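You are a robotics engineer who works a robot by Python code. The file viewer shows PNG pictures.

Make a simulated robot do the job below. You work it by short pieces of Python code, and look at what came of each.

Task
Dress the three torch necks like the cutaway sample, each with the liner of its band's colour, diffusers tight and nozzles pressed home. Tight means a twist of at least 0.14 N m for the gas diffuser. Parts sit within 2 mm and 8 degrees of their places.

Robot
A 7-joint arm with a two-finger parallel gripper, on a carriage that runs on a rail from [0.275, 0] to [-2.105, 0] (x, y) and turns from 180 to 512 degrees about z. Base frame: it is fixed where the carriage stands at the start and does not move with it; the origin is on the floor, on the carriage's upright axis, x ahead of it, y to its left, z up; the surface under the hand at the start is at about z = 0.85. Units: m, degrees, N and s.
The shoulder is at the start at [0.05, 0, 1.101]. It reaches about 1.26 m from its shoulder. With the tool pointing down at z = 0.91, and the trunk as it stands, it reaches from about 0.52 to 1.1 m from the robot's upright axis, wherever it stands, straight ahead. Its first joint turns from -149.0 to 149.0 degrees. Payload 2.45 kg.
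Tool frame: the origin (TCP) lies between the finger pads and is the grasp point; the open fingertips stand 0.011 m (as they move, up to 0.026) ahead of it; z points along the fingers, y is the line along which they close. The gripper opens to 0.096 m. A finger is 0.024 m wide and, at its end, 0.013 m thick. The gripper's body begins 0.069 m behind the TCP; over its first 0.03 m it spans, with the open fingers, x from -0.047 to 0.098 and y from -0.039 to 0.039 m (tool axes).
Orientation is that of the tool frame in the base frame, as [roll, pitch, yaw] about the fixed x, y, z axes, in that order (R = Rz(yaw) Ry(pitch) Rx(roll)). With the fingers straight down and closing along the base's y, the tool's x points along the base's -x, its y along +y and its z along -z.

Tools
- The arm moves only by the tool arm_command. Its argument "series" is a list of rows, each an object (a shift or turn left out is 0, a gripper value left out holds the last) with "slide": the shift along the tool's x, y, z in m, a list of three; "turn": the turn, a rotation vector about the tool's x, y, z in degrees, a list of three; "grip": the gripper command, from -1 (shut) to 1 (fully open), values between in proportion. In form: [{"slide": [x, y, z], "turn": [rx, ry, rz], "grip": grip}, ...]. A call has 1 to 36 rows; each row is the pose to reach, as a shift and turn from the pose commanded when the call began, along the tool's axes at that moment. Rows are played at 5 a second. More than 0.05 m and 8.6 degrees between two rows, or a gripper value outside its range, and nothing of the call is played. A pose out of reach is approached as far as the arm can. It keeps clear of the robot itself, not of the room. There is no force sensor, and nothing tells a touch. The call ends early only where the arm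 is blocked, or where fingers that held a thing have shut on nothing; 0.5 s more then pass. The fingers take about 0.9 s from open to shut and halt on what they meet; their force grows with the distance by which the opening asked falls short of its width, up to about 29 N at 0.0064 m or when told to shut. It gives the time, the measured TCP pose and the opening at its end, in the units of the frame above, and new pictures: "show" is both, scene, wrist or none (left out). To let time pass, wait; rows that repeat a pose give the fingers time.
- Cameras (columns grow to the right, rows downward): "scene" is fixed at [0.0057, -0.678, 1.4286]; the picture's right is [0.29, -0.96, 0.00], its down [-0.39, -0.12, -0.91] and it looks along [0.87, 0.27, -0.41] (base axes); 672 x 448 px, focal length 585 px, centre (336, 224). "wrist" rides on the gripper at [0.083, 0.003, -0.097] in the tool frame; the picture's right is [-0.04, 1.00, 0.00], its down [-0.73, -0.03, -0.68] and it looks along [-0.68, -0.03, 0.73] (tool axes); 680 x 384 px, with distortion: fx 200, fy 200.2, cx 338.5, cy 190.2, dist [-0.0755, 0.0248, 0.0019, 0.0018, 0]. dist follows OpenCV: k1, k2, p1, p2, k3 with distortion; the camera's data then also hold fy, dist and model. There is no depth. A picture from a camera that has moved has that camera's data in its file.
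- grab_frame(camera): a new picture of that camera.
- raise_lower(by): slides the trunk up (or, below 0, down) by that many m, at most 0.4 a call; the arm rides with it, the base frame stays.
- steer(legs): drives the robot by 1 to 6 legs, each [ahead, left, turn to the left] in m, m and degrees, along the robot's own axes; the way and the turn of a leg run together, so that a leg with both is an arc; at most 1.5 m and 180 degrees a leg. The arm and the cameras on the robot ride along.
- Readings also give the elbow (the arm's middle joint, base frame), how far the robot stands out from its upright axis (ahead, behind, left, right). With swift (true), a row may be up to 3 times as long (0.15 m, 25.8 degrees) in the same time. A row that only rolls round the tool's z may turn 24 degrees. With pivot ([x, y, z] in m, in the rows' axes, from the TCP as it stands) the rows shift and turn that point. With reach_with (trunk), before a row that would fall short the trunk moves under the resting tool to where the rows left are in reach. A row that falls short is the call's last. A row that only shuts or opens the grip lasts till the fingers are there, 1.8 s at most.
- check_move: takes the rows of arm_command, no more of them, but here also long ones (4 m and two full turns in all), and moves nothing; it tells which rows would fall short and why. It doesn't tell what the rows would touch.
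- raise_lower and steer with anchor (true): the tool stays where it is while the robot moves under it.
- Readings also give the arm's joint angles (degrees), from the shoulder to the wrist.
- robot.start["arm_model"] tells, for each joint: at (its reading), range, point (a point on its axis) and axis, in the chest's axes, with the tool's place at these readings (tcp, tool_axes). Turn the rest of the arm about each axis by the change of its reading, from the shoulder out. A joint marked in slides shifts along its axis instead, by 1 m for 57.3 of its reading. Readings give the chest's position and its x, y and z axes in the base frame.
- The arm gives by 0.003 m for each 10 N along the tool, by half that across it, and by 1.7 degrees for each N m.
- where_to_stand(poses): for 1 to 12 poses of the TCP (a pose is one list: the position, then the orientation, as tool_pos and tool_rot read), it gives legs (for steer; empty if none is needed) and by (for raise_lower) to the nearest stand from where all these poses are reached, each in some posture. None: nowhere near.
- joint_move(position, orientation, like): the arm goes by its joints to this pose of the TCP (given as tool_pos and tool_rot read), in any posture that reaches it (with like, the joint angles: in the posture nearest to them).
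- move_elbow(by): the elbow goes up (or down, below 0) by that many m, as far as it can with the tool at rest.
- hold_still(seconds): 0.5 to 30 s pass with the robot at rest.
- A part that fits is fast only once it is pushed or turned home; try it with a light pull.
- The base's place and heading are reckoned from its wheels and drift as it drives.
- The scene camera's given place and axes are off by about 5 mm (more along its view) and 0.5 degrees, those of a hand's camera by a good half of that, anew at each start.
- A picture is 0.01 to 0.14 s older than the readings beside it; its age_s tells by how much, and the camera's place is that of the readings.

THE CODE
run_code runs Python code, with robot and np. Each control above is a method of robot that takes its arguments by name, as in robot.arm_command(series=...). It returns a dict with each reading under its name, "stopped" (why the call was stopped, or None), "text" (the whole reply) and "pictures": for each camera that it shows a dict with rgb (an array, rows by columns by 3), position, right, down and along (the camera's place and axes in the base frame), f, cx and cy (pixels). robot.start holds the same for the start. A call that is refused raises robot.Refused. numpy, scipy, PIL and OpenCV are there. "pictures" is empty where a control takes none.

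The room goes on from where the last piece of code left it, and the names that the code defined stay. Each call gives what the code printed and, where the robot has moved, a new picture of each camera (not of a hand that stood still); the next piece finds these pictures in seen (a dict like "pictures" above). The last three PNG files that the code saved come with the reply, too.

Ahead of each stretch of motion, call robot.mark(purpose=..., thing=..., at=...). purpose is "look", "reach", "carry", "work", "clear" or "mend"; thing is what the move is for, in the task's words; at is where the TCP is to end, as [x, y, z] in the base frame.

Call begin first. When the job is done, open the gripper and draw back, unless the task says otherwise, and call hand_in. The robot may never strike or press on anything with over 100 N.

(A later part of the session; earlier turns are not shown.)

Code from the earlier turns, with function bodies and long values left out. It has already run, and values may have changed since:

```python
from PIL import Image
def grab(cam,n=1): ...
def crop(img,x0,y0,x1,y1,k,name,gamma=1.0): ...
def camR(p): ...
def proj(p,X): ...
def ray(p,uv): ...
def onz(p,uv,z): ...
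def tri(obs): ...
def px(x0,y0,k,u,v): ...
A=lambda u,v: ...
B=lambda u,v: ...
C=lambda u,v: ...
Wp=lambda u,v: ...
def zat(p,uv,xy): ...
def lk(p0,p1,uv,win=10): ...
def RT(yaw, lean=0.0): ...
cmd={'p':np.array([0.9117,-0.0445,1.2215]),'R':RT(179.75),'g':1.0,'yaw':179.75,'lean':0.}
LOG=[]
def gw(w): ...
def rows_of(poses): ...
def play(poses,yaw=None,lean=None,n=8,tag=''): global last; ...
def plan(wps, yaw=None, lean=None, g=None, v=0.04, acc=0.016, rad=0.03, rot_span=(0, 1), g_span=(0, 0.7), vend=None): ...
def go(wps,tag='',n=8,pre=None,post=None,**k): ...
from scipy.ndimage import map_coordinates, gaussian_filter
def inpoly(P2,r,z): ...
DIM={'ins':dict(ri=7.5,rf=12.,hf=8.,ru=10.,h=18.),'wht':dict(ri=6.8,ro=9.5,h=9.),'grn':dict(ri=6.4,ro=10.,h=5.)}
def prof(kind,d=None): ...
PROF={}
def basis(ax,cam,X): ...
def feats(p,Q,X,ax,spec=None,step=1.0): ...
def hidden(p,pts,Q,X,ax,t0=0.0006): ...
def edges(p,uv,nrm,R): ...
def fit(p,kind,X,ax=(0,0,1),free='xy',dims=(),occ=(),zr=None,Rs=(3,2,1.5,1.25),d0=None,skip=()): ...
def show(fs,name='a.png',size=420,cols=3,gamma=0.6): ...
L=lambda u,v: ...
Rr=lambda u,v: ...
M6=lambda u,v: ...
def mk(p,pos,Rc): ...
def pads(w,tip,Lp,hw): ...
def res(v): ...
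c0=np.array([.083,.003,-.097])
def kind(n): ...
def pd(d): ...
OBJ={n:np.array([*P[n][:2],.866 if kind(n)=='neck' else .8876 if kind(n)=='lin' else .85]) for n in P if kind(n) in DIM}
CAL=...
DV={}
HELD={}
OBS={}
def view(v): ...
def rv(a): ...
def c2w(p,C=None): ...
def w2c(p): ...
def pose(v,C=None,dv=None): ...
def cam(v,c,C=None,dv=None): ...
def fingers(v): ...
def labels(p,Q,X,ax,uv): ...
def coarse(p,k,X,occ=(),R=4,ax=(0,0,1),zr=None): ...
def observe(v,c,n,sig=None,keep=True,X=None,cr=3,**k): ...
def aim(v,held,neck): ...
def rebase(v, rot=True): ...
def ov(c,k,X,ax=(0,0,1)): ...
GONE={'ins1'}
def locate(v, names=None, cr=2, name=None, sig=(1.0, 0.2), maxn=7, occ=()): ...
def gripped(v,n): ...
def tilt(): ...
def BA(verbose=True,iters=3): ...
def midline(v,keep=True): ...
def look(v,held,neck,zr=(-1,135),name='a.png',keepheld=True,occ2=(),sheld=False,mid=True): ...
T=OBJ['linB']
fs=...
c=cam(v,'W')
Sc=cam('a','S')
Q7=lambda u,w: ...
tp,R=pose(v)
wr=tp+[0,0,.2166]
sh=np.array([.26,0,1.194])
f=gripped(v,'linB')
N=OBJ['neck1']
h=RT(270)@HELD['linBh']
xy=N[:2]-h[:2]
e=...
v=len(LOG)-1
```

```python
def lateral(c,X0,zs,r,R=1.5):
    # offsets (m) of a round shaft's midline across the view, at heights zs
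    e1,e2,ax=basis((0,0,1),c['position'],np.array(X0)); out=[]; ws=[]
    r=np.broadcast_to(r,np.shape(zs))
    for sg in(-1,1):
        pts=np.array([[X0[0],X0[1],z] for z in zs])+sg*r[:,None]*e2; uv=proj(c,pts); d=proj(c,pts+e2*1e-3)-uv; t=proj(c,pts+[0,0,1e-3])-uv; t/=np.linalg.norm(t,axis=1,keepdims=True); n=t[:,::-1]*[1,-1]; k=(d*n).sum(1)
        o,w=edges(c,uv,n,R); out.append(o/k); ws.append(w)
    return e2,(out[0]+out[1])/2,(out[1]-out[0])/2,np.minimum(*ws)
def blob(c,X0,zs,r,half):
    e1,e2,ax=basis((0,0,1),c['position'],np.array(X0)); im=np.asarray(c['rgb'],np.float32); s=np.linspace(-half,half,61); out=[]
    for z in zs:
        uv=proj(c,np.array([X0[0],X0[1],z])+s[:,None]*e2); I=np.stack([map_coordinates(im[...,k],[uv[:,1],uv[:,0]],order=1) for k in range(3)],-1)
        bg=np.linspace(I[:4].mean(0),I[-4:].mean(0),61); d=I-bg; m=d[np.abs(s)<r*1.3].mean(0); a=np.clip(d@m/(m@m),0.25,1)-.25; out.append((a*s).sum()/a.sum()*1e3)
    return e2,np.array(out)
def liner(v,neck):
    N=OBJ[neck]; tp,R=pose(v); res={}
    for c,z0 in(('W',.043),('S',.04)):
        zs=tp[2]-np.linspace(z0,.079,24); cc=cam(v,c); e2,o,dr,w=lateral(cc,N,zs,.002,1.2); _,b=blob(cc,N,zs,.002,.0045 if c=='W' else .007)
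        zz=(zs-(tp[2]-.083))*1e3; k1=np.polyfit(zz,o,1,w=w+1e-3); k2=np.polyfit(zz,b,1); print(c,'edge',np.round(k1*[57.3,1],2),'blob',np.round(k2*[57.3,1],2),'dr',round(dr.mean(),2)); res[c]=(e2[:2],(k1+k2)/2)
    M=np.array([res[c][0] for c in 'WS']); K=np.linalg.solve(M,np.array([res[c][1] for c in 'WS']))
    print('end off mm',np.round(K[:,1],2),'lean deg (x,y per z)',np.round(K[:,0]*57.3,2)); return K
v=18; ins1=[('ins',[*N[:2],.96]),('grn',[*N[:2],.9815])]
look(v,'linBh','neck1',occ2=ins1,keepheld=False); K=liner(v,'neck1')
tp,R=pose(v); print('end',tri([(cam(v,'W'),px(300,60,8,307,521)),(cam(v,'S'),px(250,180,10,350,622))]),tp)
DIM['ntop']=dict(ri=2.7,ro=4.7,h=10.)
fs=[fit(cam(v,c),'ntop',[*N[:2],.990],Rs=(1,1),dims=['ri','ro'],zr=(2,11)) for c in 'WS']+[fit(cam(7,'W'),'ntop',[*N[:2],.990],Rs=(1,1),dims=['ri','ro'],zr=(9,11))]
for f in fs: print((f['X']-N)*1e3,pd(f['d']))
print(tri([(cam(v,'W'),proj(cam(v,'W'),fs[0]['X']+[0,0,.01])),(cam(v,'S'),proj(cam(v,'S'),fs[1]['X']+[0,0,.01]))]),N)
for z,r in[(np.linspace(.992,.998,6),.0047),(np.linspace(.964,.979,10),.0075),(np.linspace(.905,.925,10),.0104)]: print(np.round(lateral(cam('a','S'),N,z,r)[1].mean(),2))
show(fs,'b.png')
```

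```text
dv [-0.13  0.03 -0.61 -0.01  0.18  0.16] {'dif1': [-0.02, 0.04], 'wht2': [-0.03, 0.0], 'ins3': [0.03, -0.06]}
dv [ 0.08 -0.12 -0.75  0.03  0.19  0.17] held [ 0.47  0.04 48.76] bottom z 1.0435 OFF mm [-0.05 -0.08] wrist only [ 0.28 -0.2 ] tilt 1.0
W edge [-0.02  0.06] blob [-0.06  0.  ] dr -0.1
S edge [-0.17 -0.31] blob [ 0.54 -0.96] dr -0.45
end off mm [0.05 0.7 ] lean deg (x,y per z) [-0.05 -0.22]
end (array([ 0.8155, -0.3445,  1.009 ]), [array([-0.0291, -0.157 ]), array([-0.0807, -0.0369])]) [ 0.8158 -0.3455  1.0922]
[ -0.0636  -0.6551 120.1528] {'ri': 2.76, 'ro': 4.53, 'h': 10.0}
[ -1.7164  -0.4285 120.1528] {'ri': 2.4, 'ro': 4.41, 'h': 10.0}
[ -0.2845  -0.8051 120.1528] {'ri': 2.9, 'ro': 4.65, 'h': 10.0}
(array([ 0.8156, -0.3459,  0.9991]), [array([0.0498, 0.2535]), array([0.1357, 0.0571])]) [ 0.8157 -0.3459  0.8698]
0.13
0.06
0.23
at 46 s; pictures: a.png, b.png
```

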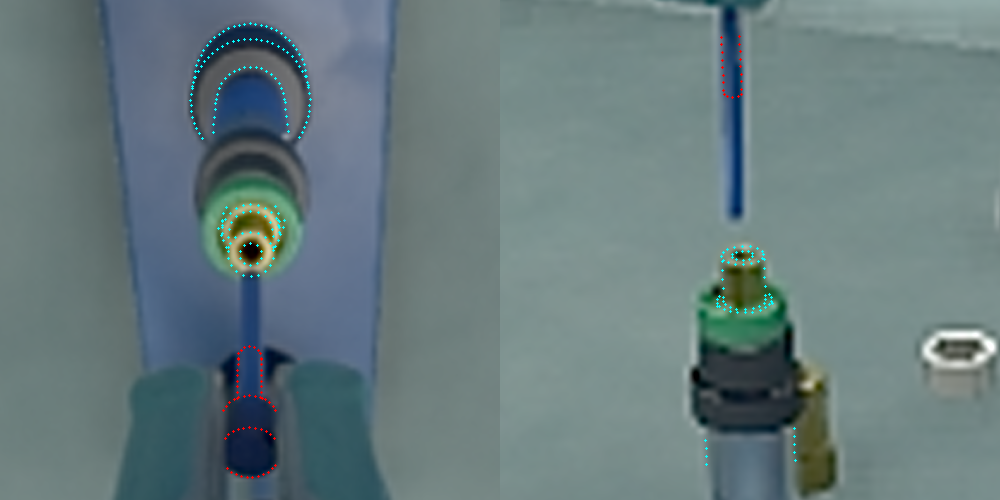

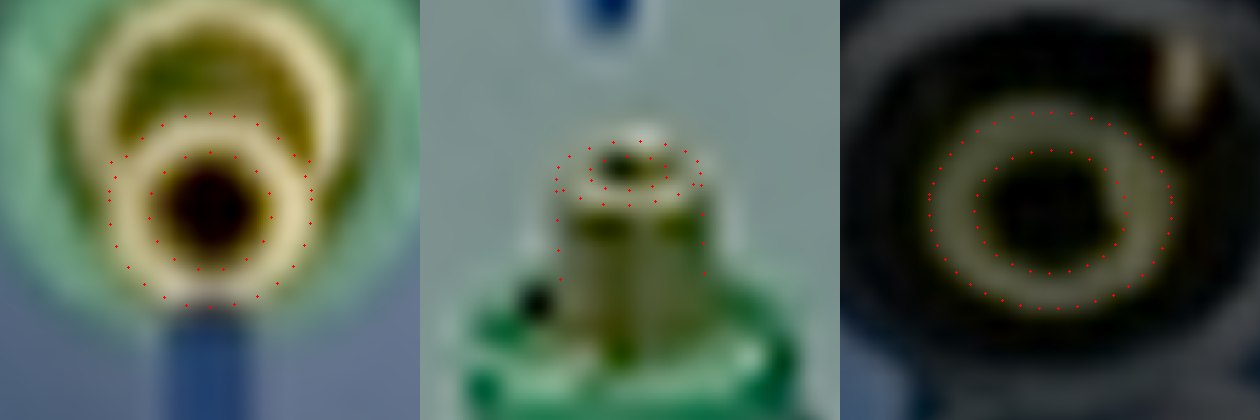

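```python
def lum(c):
    q=dict(c); y=np.asarray(c['rgb'],np.float32)@np.float32([.299,.587,.114]); q['rgb']=np.stack([y]*3,-1); q.pop('g',None); return q
def liner(v,neck,zend=.079):
    N=OBJ[neck]; tp,R=pose(v); res={}
    for c,z0 in(('W',.043),('S',.04)):
        zs=tp[2]-np.linspace(z0,zend,24); cc=cam(v,c); cc=lum(cc) if c=='S' else cc; e2,o,dr,w=lateral(cc,N,zs,.002,1.2); _,b=blob(cc,N,zs,.002,.0045 if c=='W' else .008)
        zz=(zs-(tp[2]-.083))*1e3; k1=np.polyfit(zz,o,1,w=w+1e-3); k2=np.polyfit(zz,b,1); print(c,'edge',np.round(k1*[57.3,1],2),'blob',np.round(k2*[57.3,1],2),'dr',round(dr.mean(),2)); res[c]=(e2[:2],(k1+k2)/2)
    M=np.array([res[c][0] for c in 'WS']); K=np.linalg.solve(M,np.array([res[c][1] for c in 'WS']))
    print('end off mm',np.round(K[:,1],2),'lean deg (x,y per z)',np.round(K[:,0]*57.3,2)); return K
K=liner(18,'neck1')
c=lum(cam(18,'S')); print(np.round(c['rgb'][216:256:3,279:292,0]))
print(proj(c,np.array([[*N[:2],z] for z in(1.05,1.03,1.01,.999,.992)])))
```

```text
W edge [-0.02  0.06] blob [-0.06  0.  ] dr -0.1
S edge [-0.29 -0.32] blob [ 0.48 -0.91] dr -0.38
end off mm [0.05 0.68] lean deg (x,y per z) [-0.04 -0.12]
[[ 84.  84.  87.  98.  29.  13.  39.  93.  79.  81.  82.  81.  84.]
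 [ 85.  85.  86.  94.  44.  23.  36.  92.  81.  82.  81.  81.  85.]
 [ 88.  87.  85.  94.  48.  30.  16.  98.  85.  83.  84.  84.  84.]
 [ 83.  84.  83.  92.  56.  33.  14.  99.  85.  86.  87.  86.  86.]
 [ 85.  84.  87.  90.  62.  37.  14. 102.  86.  85.  85.  86.  86.]
 [ 87.  88.  86.  92.  79.  45.  13. 102.  87.  84.  86.  85.  86.]
 [ 90.  88.  88.  91.  85.  52.  14.  96.  88.  85.  87.  88.  90.]
 [ 91.  91.  90.  92.  94.  54.  14.  95.  92.  87.  86.  86.  87.]
 [ 92.  92.  93.  94.  95.  41.  14.  95.  93.  88.  89.  89.  89.]
 [ 91.  91.  91.  90.  93.  97.  95.  93.  91.  90.  89.  91.  90.]
 [ 92.  92.  93.  93.  94. 100.  98. 139.  94.  91.  90.  90.  90.]
 [ 93.  93.  92. 100.  46.  17.  15.  43.  24.  26. 103.  93.  92.]
 [101.  78.  58.   1.  44.  38.  24.  37.  36.  35.  29.  37.  73.]
 [ 98.  31.  82. 110. 105.  55.  69.  86.  95.  90.  85.  36.  22.]]
[[284.4141 219.0734]
 [284.8569 230.2613]
 [285.2924 241.2618]
 [285.5288 247.2338]
 [285.6781 251.0058]]
at 46 s; pictures: none, as the robot has not moved
```

```python
DIM['neck']['h']=129.3
p=cmd['p']+[-.0001,-.0006,0]
e=go([p+[0,0,-.003],p+[0,0,-.008]],acc=0.003,rad=.002,tag='linB near'); v=len(LOG)-1
look(v,'linBh','neck1',occ2=ins1,keepheld=False); K=liner(v,'neck1'); print(pose(v)[0])
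Image.fromarray(np.hstack([crop(e['W']['rgb'],318,95,358,155,14,None,0.6),crop(e['S']['rgb'],265,210,305,270,14,None,0.7)])).save('b.png')
```

```text
#19 linB near t=47.3 cmd [ 0.8156 -0.346   1.085 ] err mm [-1.7  1.1  1.6] deg [-0.1  0.3 -0. ] w 0.0093 
dv [-0.81  0.7  -0.46  0.11  0.16  0.17] {'dif1': [-0.06, -0.1], 'wht2': [0.04, -0.05], 'ins3': [-0.0, 0.03]}
dv [-1.31  0.38  0.02  0.11  0.15  0.19] held [ 0.44  0.04 48.75] bottom z 1.0362 OFF mm [-1.59 -0.09] wrist only [-1.5 -0.1] tilt 0.0
W edge [-0.96  0.43] blob [ 1.76 -1.93] dr -0.39
S edge [-1.79  0.24] blob [ 0.68 -1.48] dr -0.32
end off mm [-0.73  0.37] lean deg (x,y per z) [0.44 0.78]
[ 0.8144 -0.3456  1.085 ]
at 47 s; pictures: scene, wrist, a.png, b.png
```

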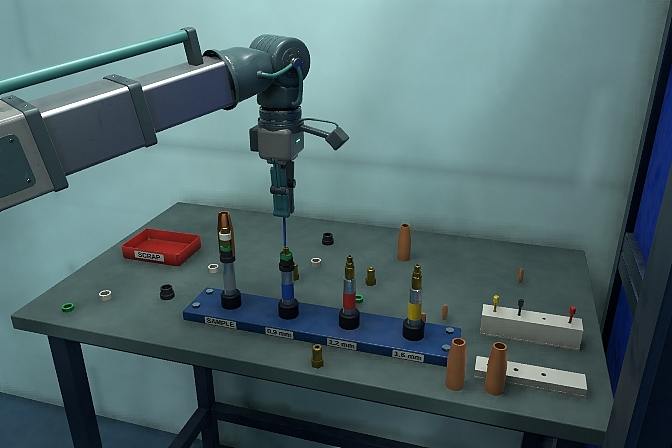

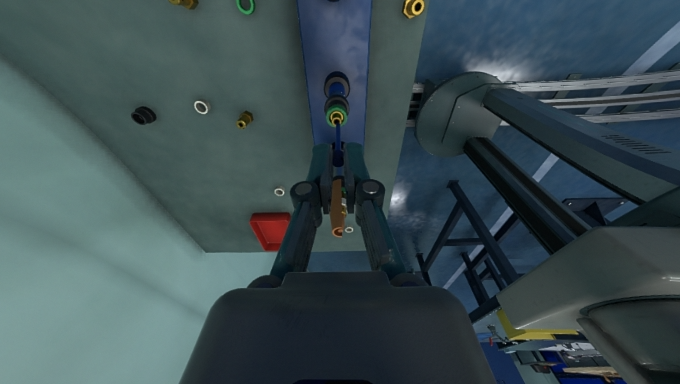

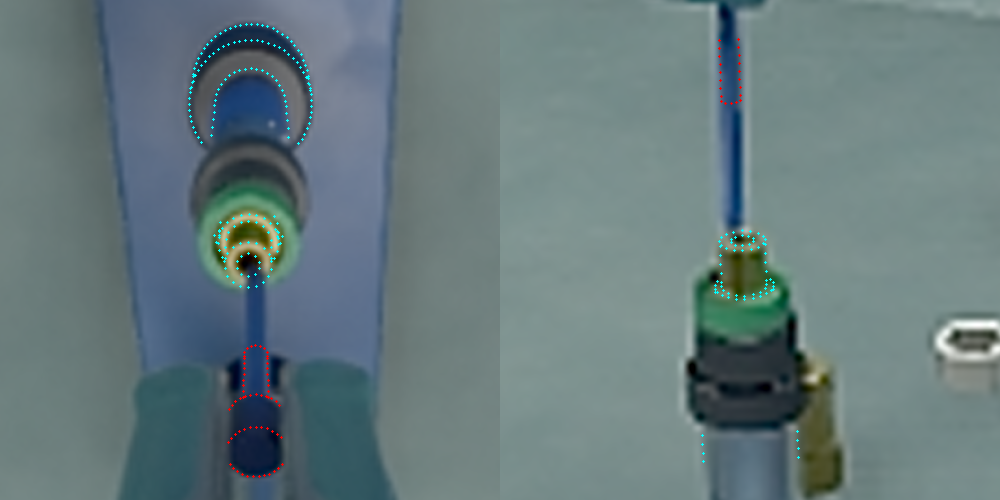

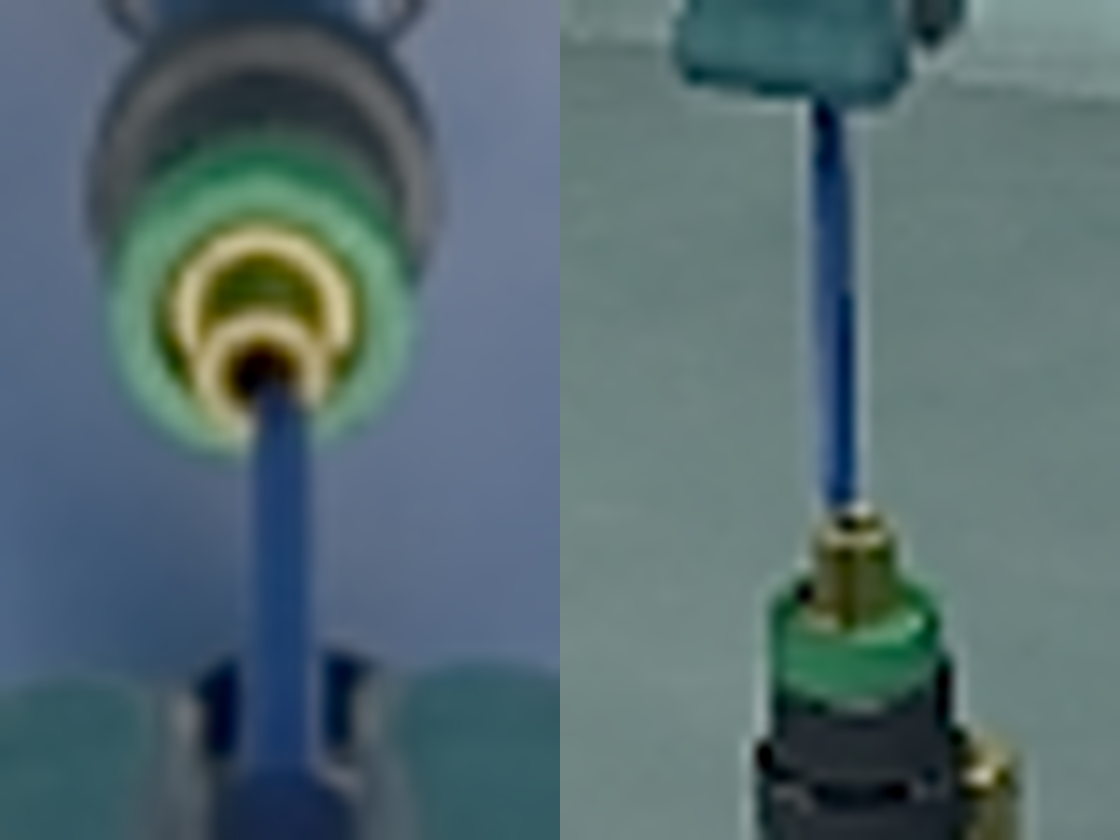

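```python
Wn=grab('wrist',8)
W=dict(LOG[19]['W']); W['rgb']=W['rgb'].astype(np.float32)
print([np.round(lk(W,Wn,np.array(uv))-uv,2) for uv in[(202,106),(337,108),(143,115)]])
def table(vs):
  for v in vs:
    e=LOG[v]; p=e['cp']; d=p[:2]-[.26,0]; r=np.linalg.norm(d); u=d/r; t=np.array([-u[1],u[0]]); dz=p[2]+.2166-1.194
    if v not in DV: continue
    tp,R=pose(v); w=w2c(tp-R[:,2]*.2166)-[.26,0,1.194]; wc=p-e['cR'][:,2]*.2166-[.26,0,1.194]
    J=lambda w:np.array([np.degrees(np.arctan2(-w[1],w[0])),90+np.degrees(np.arctan2(w[2],np.hypot(*w[:2]))),np.linalg.norm(w)*1e3])
    cr=(e['W']['position']-p-e['cR']@c0)*1e3; dv=DV[v]
    print('%2d %-14s cmdJ'%(v,e['tag']),np.round(J(wc),2),'errJ',np.round(J(w)-J(wc),2),'rad,tan,z',np.round([dv[:2]@u,dv[:2]@t,dv[2]],2),'cam-dv',np.round(cr-dv[:3],1),e['r']['joint angles'])
table(range(20))
```

```text
[array([-0.,  0.]), array([-0., -0.]), array([ 0.01, -0.  ])]
 0 pre ins1       cmdJ [  2.57  84.3  628.73] errJ [ 0.02  0.   -0.06] rad,tan,z [-0.08 -0.17  0.03] cam-dv [ 1.3  1.8 -0.1] [2.3, 84.3, 4.5, 5.2, 0.0, -84.4, -92.4]
 1 grip ins1      cmdJ [  2.55  81.91 635.54] errJ [ 0.04 -0.05  0.71] rad,tan,z [ 0.68 -0.4  -0.64] cam-dv [0.7 1.5 0.2] [2.3, 81.9, 4.7, 5.4, 0.0, -82.0, -92.4]
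 2 hover n1       cmdJ [ 31.96  96.01 655.39] errJ [-0.01  0.06 -0.55] rad,tan,z [-0.79  0.08  0.57] cam-dv [ 0.7  1.6 -0.2] [31.6, 96.1, 5.2, 5.9, -0.1, -96.2, -121.7]
 3 ins1 part way  cmdJ [ 31.96  93.89 657.41] errJ [ 0.02 -0.03  0.8 ] rad,tan,z [ 0.66 -0.17 -0.26] cam-dv [0.8 1.7 0.2] [31.6, 93.9, 5.3, 6.0, -0.1, -94.0, -121.7]
 4 ins1 seat      cmdJ [ 31.85  93.57 659.22] errJ [ 0.05 -0.14  0.9 ] rad,tan,z [ 1.09 -0.35 -1.52] cam-dv [-0.3  1.2 -0.9] [31.6, 93.5, 5.4, 6.1, -0.2, -94.0, -121.7]
 5 ease up        cmdJ [ 31.93  93.57 657.87] errJ [-0.03 -0.04 -0.72] rad,tan,z [-0.28  0.07 -0.45] cam-dv [-0.4  2.6 -0.2] [31.6, 93.6, 5.3, 6.0, -0.1, -93.4, -121.7]
 6 centre         cmdJ [ 31.97  93.62 656.58] errJ [-0.04  0.04 -1.23] rad,tan,z [0.14 0.47 0.42] cam-dv [-0.1  2.4  0.5] [31.6, 93.7, 5.3, 5.9, -0.1, -93.5, -121.7]
 7 past shoulder  cmdJ [ 31.97  93.1  655.51] errJ [-0.   -0.02 -1.55] rad,tan,z [-0.13  0.   -0.26] cam-dv [ 1.4  2.  -0.7] [31.6, 93.1, 5.2, 5.9, -0.1, -92.8, -121.7]
 8 ins1 seat      cmdJ [ 31.97  91.41 655.55] errJ [-0.02  0.17  0.69] rad,tan,z [-0.28 -0.01  1.97] cam-dv [0.8 1.9 0.9] [31.6, 91.6, 5.3, 5.9, -0.2, -92.0, -121.7]
10 pre grn2       cmdJ [ 38.36  81.31 611.48] errJ [-0.01  0.03 -0.59] rad,tan,z [-0.9  -0.15  0.36] cam-dv [-0.7  0.5  1. ] [38.1, 81.4, 4.0, 4.6, -0.2, -81.8, -128.2]
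11 grip grn2      cmdJ [ 38.37  80.77 612.44] errJ [-0.07  0.01 -0.42] rad,tan,z [-0.44  0.6   0.18] cam-dv [0.  0.8 1.6] [38.0, 80.9, 4.1, 4.6, -0.2, -81.2, -128.1]
12 grn hover n1   cmdJ [ 31.9   94.77 657.16] errJ [ 0.04 -0.01 -1.  ] rad,tan,z [-0.87 -0.54 -0.22] cam-dv [ 0.3  1.2 -1.2] [31.7, 94.7, 5.3, 5.9, 0.1, -94.8, -121.8]
13 grn above step cmdJ [ 31.9   93.64 656.2 ] errJ [0.04 0.11 0.36] rad,tan,z [-0.05 -0.07  1.23] cam-dv [-0.4  2.  -1.4] [31.6, 93.7, 5.3, 5.9, 0.1, -93.8, -121.7]
14 grn seat       cmdJ [ 31.91  92.73 655.72] errJ [ 0.11  0.17 -0.48] rad,tan,z [-0.32 -0.34  1.95] cam-dv [-0.6  2.2  1.8] [31.6, 93.0, 5.3, 5.9, 0.0, -93.1, -121.7]
16 pre linB       cmdJ [  50.33   88.55 1001.86] errJ [-0.06 -0.01 -0.39] rad,tan,z [-0.28  0.71 -0.21] cam-dv [-0.1  0.7 -0.3] [50.1, 88.5, 15.2, 15.7, -0.1, -88.7, -50.2]
17 grip linB      cmdJ [ 50.47  87.73 999.74] errJ [-0.07  0.    0.72] rad,tan,z [ 0.54  0.72 -0.01] cam-dv [0.3 1.5 0.3] [50.2, 87.7, 15.2, 15.7, -0.1, -87.9, -50.2]
18 linB hover     cmdJ [ 31.87 100.02 664.47] errJ [-0.02 -0.08  0.69] rad,tan,z [ 0.19 -0.03 -0.76] cam-dv [ 0.8  1.4 -0.3] [31.5, 100.0, 5.7, 6.1, -0.1, -100.3, -121.8]
19 linB near      cmdJ [ 31.91  99.33 663.36] errJ [ 0.04  0.01 -0.58] rad,tan,z [-1.31 -0.36  0.02] cam-dv [2.  2.2 0.4] [31.5, 99.4, 5.6, 6.0, -0.1, -99.7, -121.9]
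at 47 s; pictures: none, as the robot has not moved
```

```python
def nudge(d,tag='nudge',rows=2,**k):
    p0=cmd['p'].copy(); d=np.array(d,float)/1e3
    return play([(p0+d*(i+1)/rows,RT(cmd['yaw'],cmd['lean']),None) for i in range(rows)],tag=tag,**k)
e=nudge([1.05,-.5,-.5],rows=1); v=len(LOG)-1
look(v,'linBh','neck1',occ2=ins1,keepheld=False); K=liner(v,'neck1',.07); print(pose(v)[0]); table([v])
Image.fromarray(np.hstack([crop(e['W']['rgb'],318,95,358,155,14,None,0.6),crop(e['S']['rgb'],265,210,305,270,14,None,0.7)])).save('a.png')
```

```text
#20 nudge t=47.7 cmd [ 0.8167 -0.3465  1.0845] err mm [-1.2  1.1 -0.2] deg [-0.1  0.3 -0. ] w 0.0093 
dv [-0.81  0.45 -0.5   0.05  0.2   0.17] {'dif1': [-0.0, -0.1], 'wht2': [0.0, 0.01], 'ins3': [0.01, -0.01]}
dv [-1.07  0.68 -0.63 -0.02  0.15  0.18] held [ 0.43  0.04 48.76] bottom z 1.0351 OFF mm [-0.35 -0.39] wrist only [-0.23 -0.55] tilt 1.0
W edge [-0.04 -0.17] blob [-0.2  -0.16] dr -0.16
S edge [ 1.83 -1.01] blob [ 1.05 -0.76] dr -0.62
end off mm [-0.14  0.9 ] lean deg (x,y per z) [-0.17 -1.63]
[ 0.8156 -0.3458  1.0838]
20 nudge          cmdJ [ 31.9   99.28 664.42] errJ [-0.03 -0.04 -0.92] rad,tan,z [-1.26  0.01 -0.63] cam-dv [2.1 2.2 0.1] [31.5, 99.3, 5.6, 6.0, -0.1, -99.6, -121.9]
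at 48 s; pictures: scene, wrist, a.png
```

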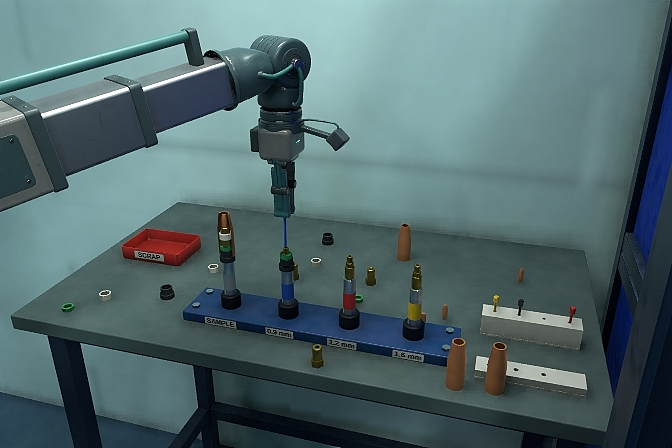

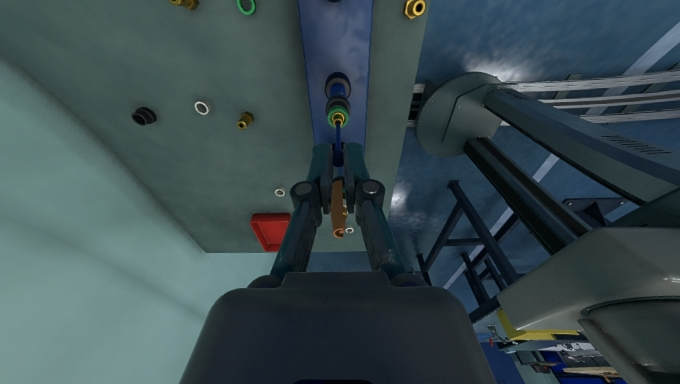

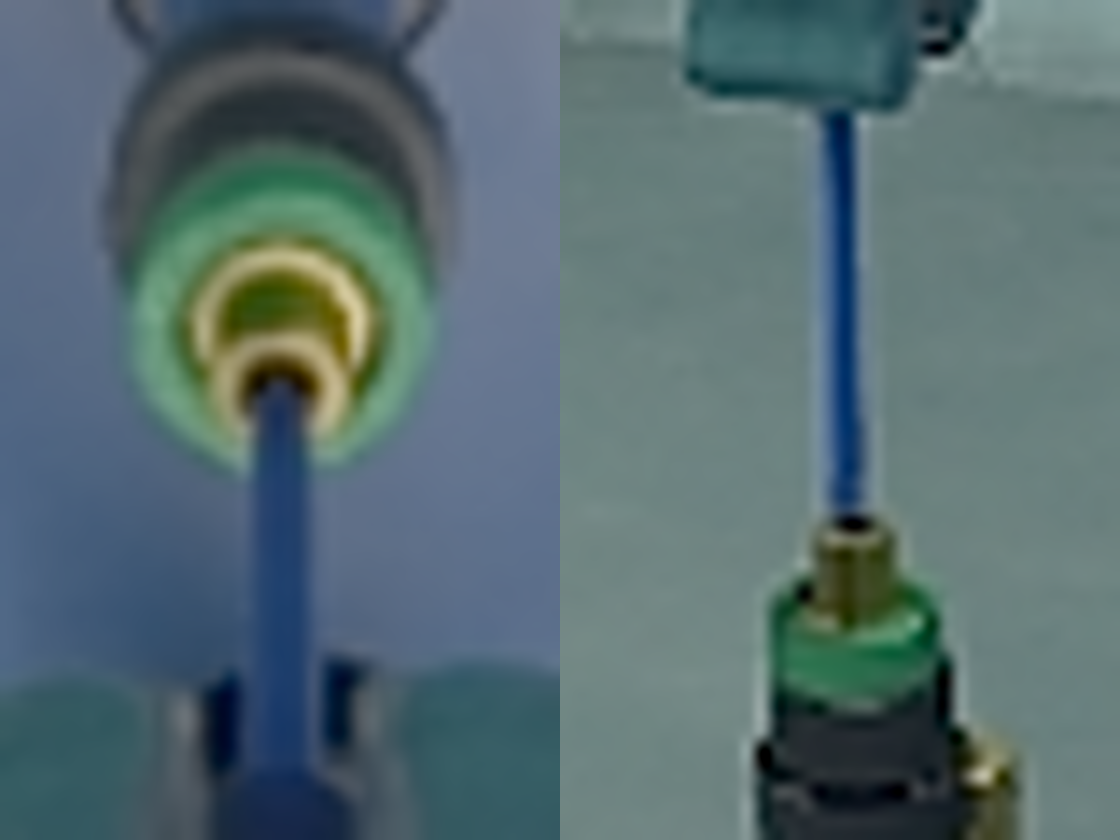

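```python
p=cmd['p']+[0,-.0003,0]
e=play([(p+[0,0,-.0012],RT(270),None),(p+[0,0,-.003],RT(270),None),(p+[0,0,-.005],RT(270),None)],tag='enter'); v=len(LOG)-1
look(v,'linBh','neck1',occ2=ins1,keepheld=False); K=liner(v,'neck1',.066); print(pose(v)[0]); table([v])
Image.fromarray(np.hstack([crop(e['W']['rgb'],318,95,358,155,14,None,0.6),crop(e['S']['rgb'],265,210,305,270,14,None,0.7)])).save('a.png')
```

```text
#21 enter t=48.7 cmd [ 0.8167 -0.3468  1.0795] err mm [-0.3  0.3  0.3] deg [-0.1  0.3 -0. ] w 0.0093 
dv [-0.36  0.22 -0.64  0.03  0.18  0.15] {'dif1': [-0.05, -0.0], 'wht2': [0.01, -0.04], 'ins3': [0.01, -0.02]}
dv [-0.53 -0.12 -0.56  0.06  0.17  0.18] held [ 0.42  0.04 48.76] bottom z 1.0301 OFF mm [ 0.14 -1.43] wrist only [ 0.26 -1.64] tilt 0.0
W edge [-0.05  0.35] blob [-1.05  0.71] dr -0.19
S edge [-1.14  1.31] blob [0.93 0.38] dr -0.59
end off mm [ 0.51 -0.7 ] lean deg (x,y per z) [-0.55 -0.12]
[ 0.8162 -0.3469  1.0789]
21 enter          cmdJ [ 31.93  98.85 663.78] errJ [ 0.02 -0.05  0.19] rad,tan,z [-0.38 -0.38 -0.56] cam-dv [1.4 1.5 0.4] [31.6, 98.9, 5.6, 6.0, -0.1, -99.2, -122.0]
at 49 s; pictures: scene, wrist, a.png
```

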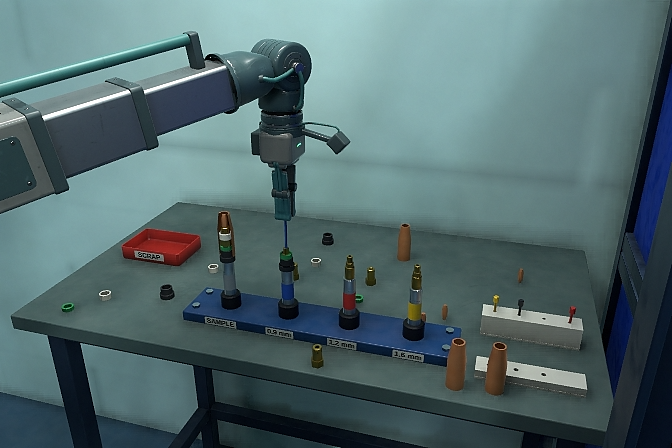

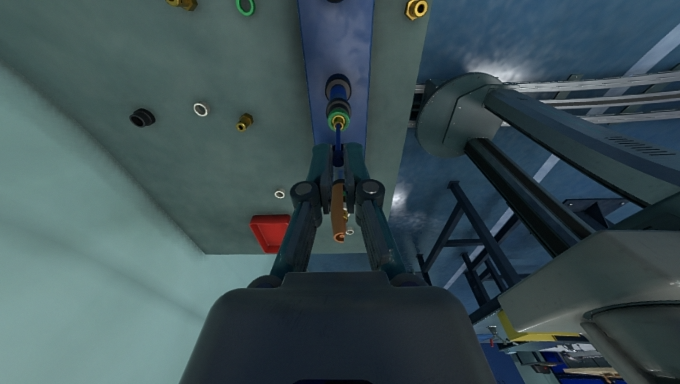

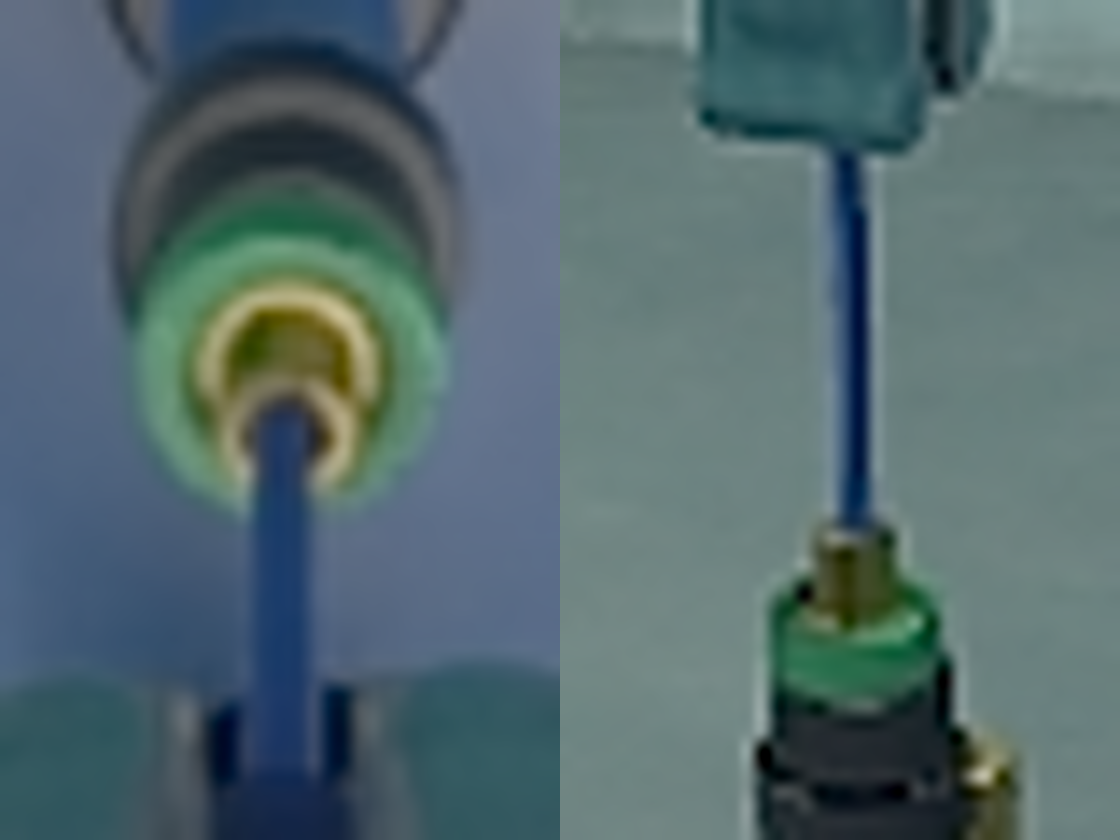

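```python
xy=cmd['p'][:2]+[-.0005,.0008]
e=go([[*xy,1.074],[*xy,1.0268]],acc=0.004,v=.011,rad=.003,tag='linB seat'); v=len(LOG)-1
look(v,'linBh','neck1',occ2=ins1,keepheld=False); print(pose(v)[0]); table([v])
Image.fromarray(np.hstack([crop(e['W']['rgb'],318,115,358,175,14,None,0.6),crop(e['S']['rgb'],265,210,305,270,14,None,0.7)])).save('a.png')
```

```text
#22 linB seat t=50.5 cmd [ 0.8162 -0.346   1.0268] err mm [-1.   0.6  2.1] deg [-0.1  0.3 -0. ] w 0.0093 
dv [-0.87  0.69  0.37  0.06  0.03  0.14] {'dif1': [0.15, 0.0], 'wht2': [-0.06, 0.03], 'ins3': [0.02, -0.0]}
dv [-1.12  0.42  0.7   0.08  0.04  0.16] held [ 0.4   0.04 48.76] bottom z 0.9787 OFF mm [-0.92 -0.07] wrist only [-0.97 -0.15] tilt 0.0
[ 0.8151 -0.3456  1.0274]
22 linB seat      cmdJ [ 31.89  94.31 656.9 ] errJ [ 0.04  0.07 -0.82] rad,tan,z [-1.17 -0.23  0.7 ] cam-dv [1.6 1.3 0.2] [31.5, 94.5, 5.4, 5.8, -0.2, -94.7, -121.9]
at 51 s; pictures: scene, wrist, a.png
```

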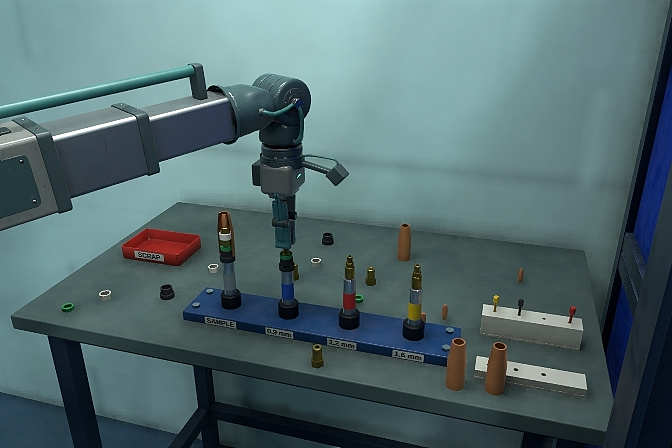

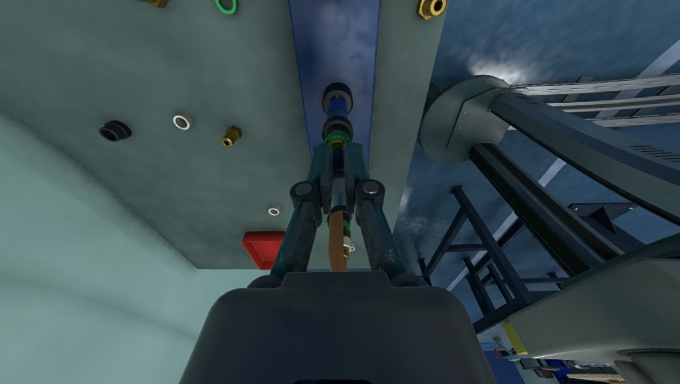

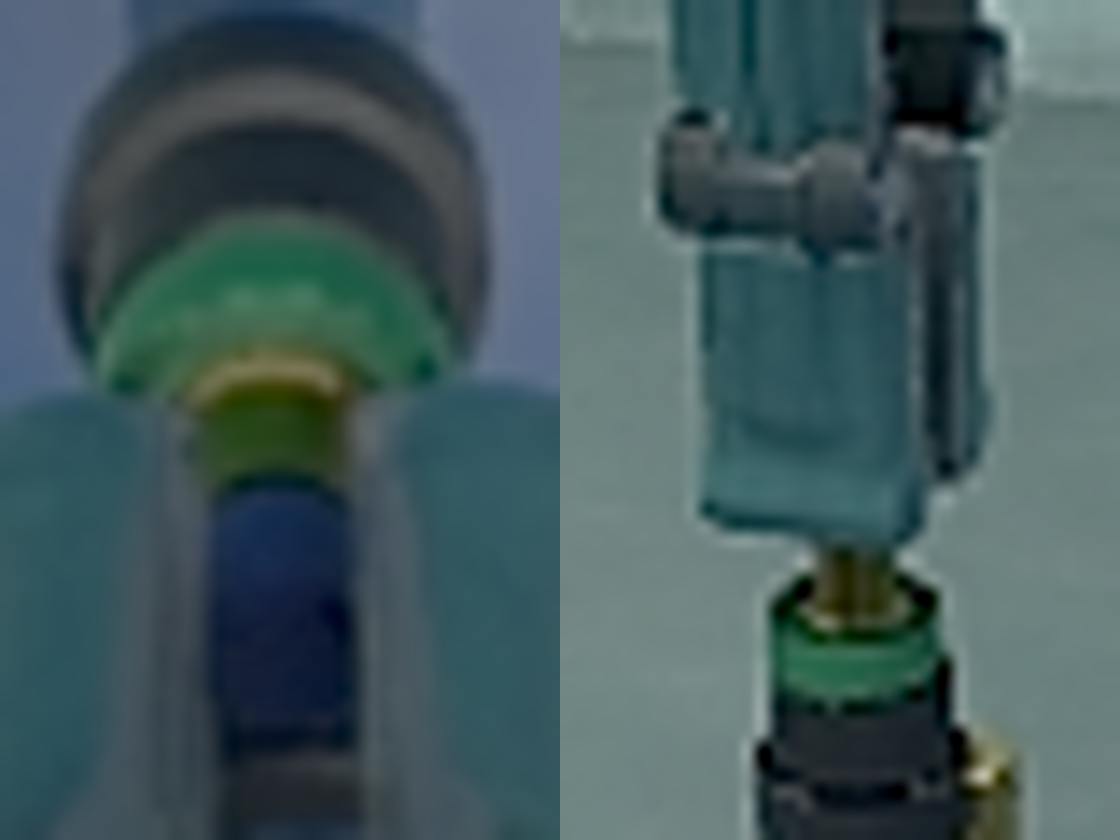

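```python
e=nudge([.7,0,-1.3],rows=1,tag='linB home'); v=len(LOG)-1
look(v,'linBh','neck1',occ2=ins1,keepheld=False)
def hexpts(c,X,ang,af=17.,hf=12.,m=8):
    Rv=af/2/np.cos(np.pi/6)/1e3; a=np.radians(ang+30+60*np.arange(7)); V=np.stack([Rv*np.cos(a),Rv*np.sin(a),0*a],1); pts=[];tan=[];vis=[]; t=(np.arange(m)[:,None]+.5)/m; up=np.array([0,0,hf/1e3])
    fr=[(V[i]+V[i+1])@(c['position']-X-(V[i]+V[i+1])/2)>0 for i in range(6)]
    for i in range(6):
        q=X+V[i]+t*(V[i+1]-V[i]); d=np.tile(V[i+1]-V[i],(m,1))
        pts+=[q,q+up,X+V[i]+t*up]; tan+=[d,d,np.tile(up,(m,1))]; vis+=[fr[i]]*m+[True]*m+[fr[i]!=fr[i-1]]*m
    return np.vstack(pts),np.vstack(tan),np.array(vis)
PROF['dup']=lambda d:[(d['ri'],d['hf']),(d['ru'],d['hf']),(d['ru'],d['h']),(d['ri'],d['h'])]
DIM['dup']=dict(ri=3.5,hf=12.,ru=7.1,h=32.5)
def hexfit(c,X,occ=(),angs=np.arange(0,60,1.)):
    sc=[]
    def prep(ang):
        pts,tan,vis=hexpts(c,X,ang); vis&=~hidden(c,pts,prof('dup')*[1.1,1],X,(0,0,1))
        for o in occ: vis&=~o(c,pts)
        pts,tan=pts[vis],tan[vis]; uv=proj(c,pts); t=proj(c,pts+tan*.01)-uv; L=np.linalg.norm(t,axis=1); t/=L[:,None]; return uv,t[:,::-1]*[1,-1],L
    for ang in angs:
        uv,n,L=prep(ang); o,w=edges(c,uv,n,1.5); sc.append((L*w*np.exp(-.5*(o/.45)**2)).sum()/L.sum())
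    a=angs[np.argmax(sc)]; return a,dict(uv=prep(a)[0],p=c),np.round([max(sc),min(sc)],2)
fs=[]
for v,n in[(10,'dif3'),(11,'dif3'),(10,'dif1'),(8,'dif1'),(13,'dif1'),(16,'dif2'),(17,'dif2')]:
    c=cam(v,'W'); f=fit(c,'dup',OBJ[n],Rs=(1.5,1,1),dims=['ri','ru'] if n=='dif3' else ['h','ru'],free='xy' if n=='dif3' else ''); a,g,sc_=hexfit(c,f['X']); print(v,n,a,sc_,pd(f['d']),(f['X']-OBJ[n])*1e3); fs.append([g,f])
show(fs,size=400,cols=4)
```

```text
#23 linB home t=50.9 cmd [ 0.8169 -0.346   1.0255] err mm [-1.7  0.6  3.4] deg [-0.1  0.3 -0. ] w 0.0093 
dv [-1.19  0.96  0.8   0.09 -0.05  0.1 ] {'dif1': [0.23, -0.03], 'wht2': [-0.07, 0.04], 'ins3': [0.01, 0.03]}
dv [-1.83  0.41  1.61  0.11 -0.03  0.14] held [ 0.37  0.04 48.76] bottom z 0.9783 OFF mm [-0.96 -0.03] wrist only [-1.06 -0.05] tilt 4.5
10 dif3 3.0 [0.45 0.23] {'ri': 3.53, 'hf': 12.0, 'ru': 7.23, 'h': 32.5} [ 0.0188 -0.1595  0.    ]
11 dif3 42.0 [0.4  0.24] {'ri': 3.52, 'hf': 12.0, 'ru': 7.31, 'h': 32.5} [ 0.119  -0.1894  0.    ]
10 dif1 40.0 [0.54 0.21] {'ri': 3.5, 'hf': 12.0, 'ru': 7.51, 'h': 32.13} [0. 0. 0.]
8 dif1 37.0 [0.4  0.31] {'ri': 3.5, 'hf': 12.0, 'ru': 7.53, 'h': 31.99} [0. 0. 0.]
13 dif1 37.0 [0.49 0.37] {'ri': 3.5, 'hf': 12.0, 'ru': 7.4, 'h': 32.16} [0. 0. 0.]
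16 dif2 2.0 [0.3  0.22] {'ri': 3.5, 'hf': 12.0, 'ru': 7.52, 'h': 32.37} [0. 0. 0.]
17 dif2 57.0 [0.34 0.25] {'ri': 3.5, 'hf': 12.0, 'ru': 7.58, 'h': 32.34} [0. 0. 0.]
at 51 s; pictures: scene, wrist, a.png
```

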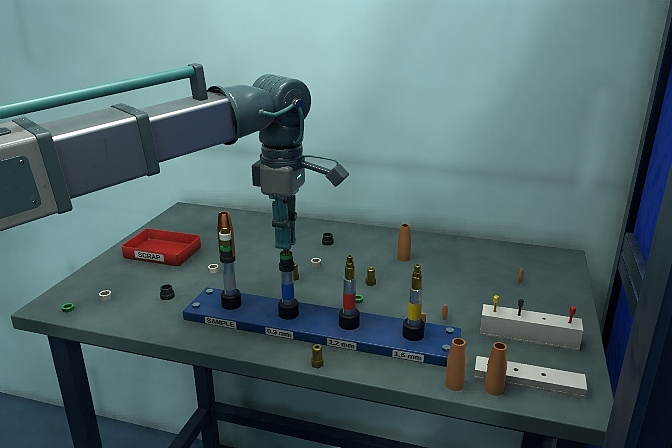

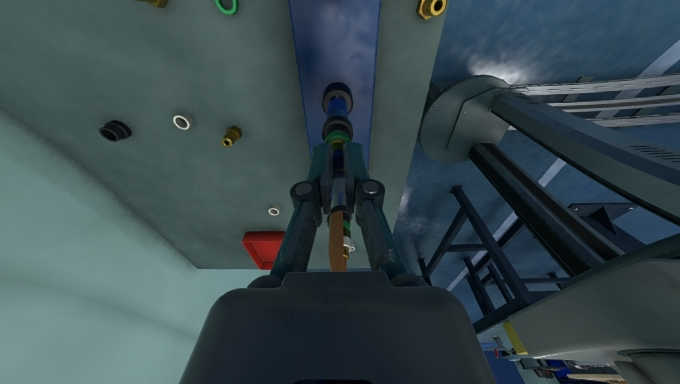

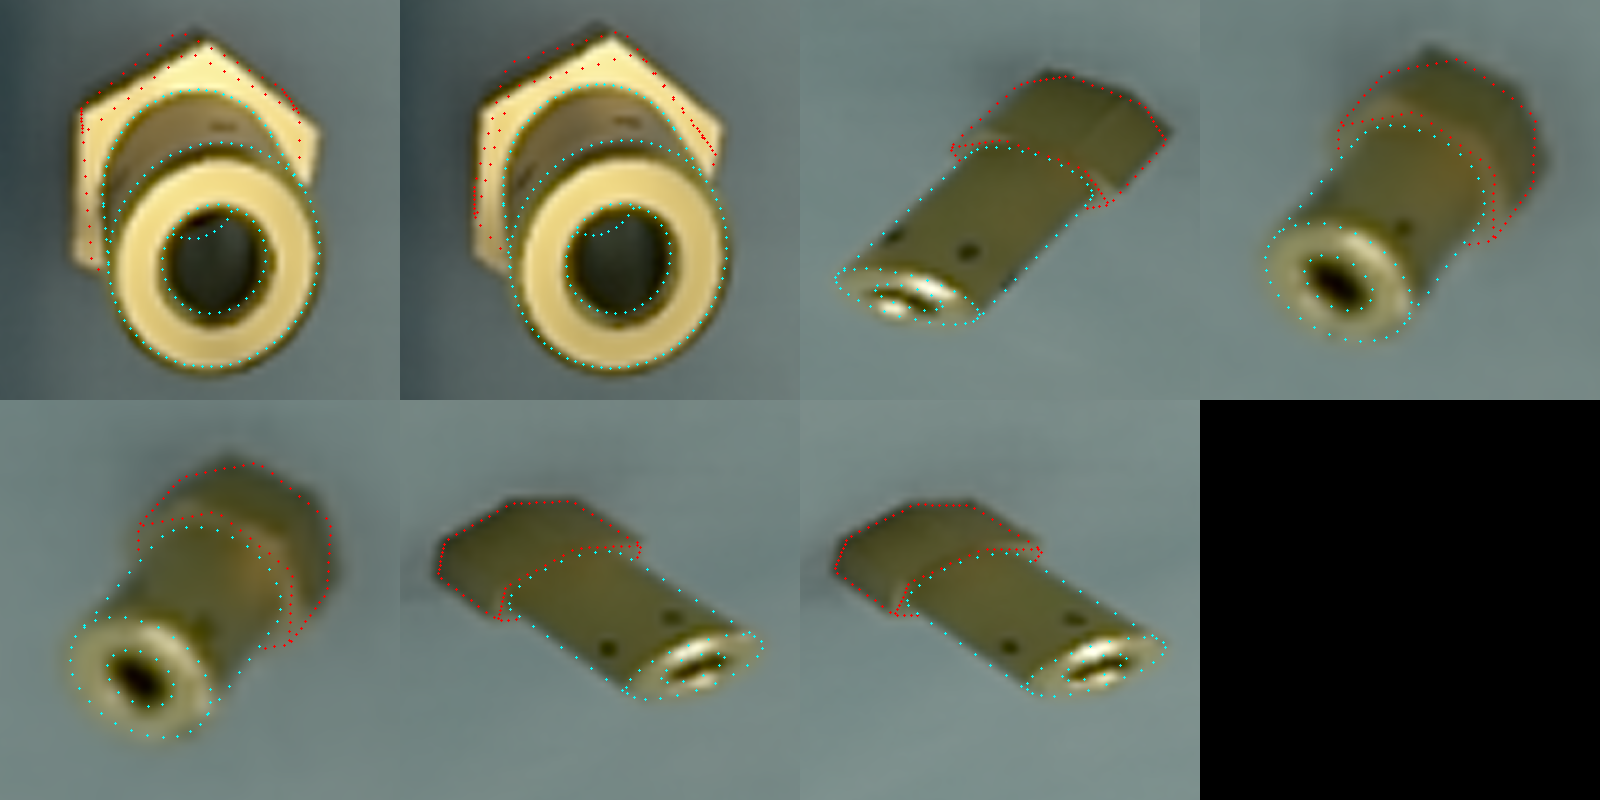

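```python
robot.mark(purpose='clear',thing='blue liner',at=[0.816,-0.346,1.06])
e=play([(cmd['p'].copy(),cmd['R'],gw(.034))],tag='let go'); v=len(LOG)-1
locate(v); midline(v); observe(v,'W','neck1',cr=0,occ=ins1,zr=(-1,122),sig=(.1,.3)); BA(False)
N=OBJ['neck1']; f=fit(cam(v,'W'),'lin',[*N[:2],.9785],zr=(19,30),Rs=(1.5,1,1)); print((f['X']-N)*1e3); show([f],'b.png')
hexpts.__defaults__=(18.,12.,8); DIM['dup']=dict(ri=3.6,hf=12.,ru=7.5,h=32.2); DIM['dif']=dict(ri=3.6,rf=9.5,hf=12.,ru=7.5,h=32.2)
fs=[]
for v,n in[(10,'dif3'),(11,'dif3'),(10,'dif1'),(8,'dif1'),(13,'dif1'),(16,'dif2'),(17,'dif2')]:
    c=cam(v,'W'); f=fit(c,'dup',OBJ[n]+([-.0003,.0004,0] if n=='dif3' else 0),Rs=(1.5,1,1),free='xy'); a,g,sc_=hexfit(c,f['X']); print(v,n,a,sc_,pd(f['d']),(f['X']-OBJ[n])*1e3); fs.append([g,f])
show(fs,size=300,cols=4)
crop(e['W']['rgb'],308,115,368,175,10,'c.png',0.6);
```

```text
#24 let go t=51.7 cmd [ 0.8169 -0.346   1.0255] err mm [-1.6  1.6 -0.3] deg [-0.1  0.3 -0. ] w 0.0337 
dv [-0.72  0.63 -0.43  0.06  0.17  0.18] {'dif1': [0.02, -0.03], 'wht2': [-0.01, 0.01], 'ins3': [0.01, -0.02]}
[ -0.3247   0.6676 108.6457]
10 dif3 52.0 [0.58 0.26] {'ri': 3.6, 'hf': 12.0, 'ru': 7.5, 'h': 32.2} [-0.0738  0.205   0.    ]
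11 dif3 54.0 [0.57 0.26] {'ri': 3.6, 'hf': 12.0, 'ru': 7.5, 'h': 32.2} [0.0213 0.0292 0.    ]
10 dif1 54.0 [0.58 0.35] {'ri': 3.6, 'hf': 12.0, 'ru': 7.5, 'h': 32.2} [-0.3084 -0.1735  0.    ]
8 dif1 52.0 [0.67 0.39] {'ri': 3.6, 'hf': 12.0, 'ru': 7.5, 'h': 32.2} [-0.2158 -0.1766  0.    ]
13 dif1 53.0 [0.74 0.45] {'ri': 3.6, 'hf': 12.0, 'ru': 7.5, 'h': 32.2} [-0.086  -0.0221  0.    ]
16 dif2 2.0 [0.51 0.27] {'ri': 3.6, 'hf': 12.0, 'ru': 7.5, 'h': 32.2} [0.1295 0.2384 0.    ]
17 dif2 1.0 [0.55 0.29] {'ri': 3.6, 'hf': 12.0, 'ru': 7.5, 'h': 32.2} [-0.1222  0.1308  0.    ]
at 52 s; pictures: scene, wrist, b.png, a.png, c.png
```

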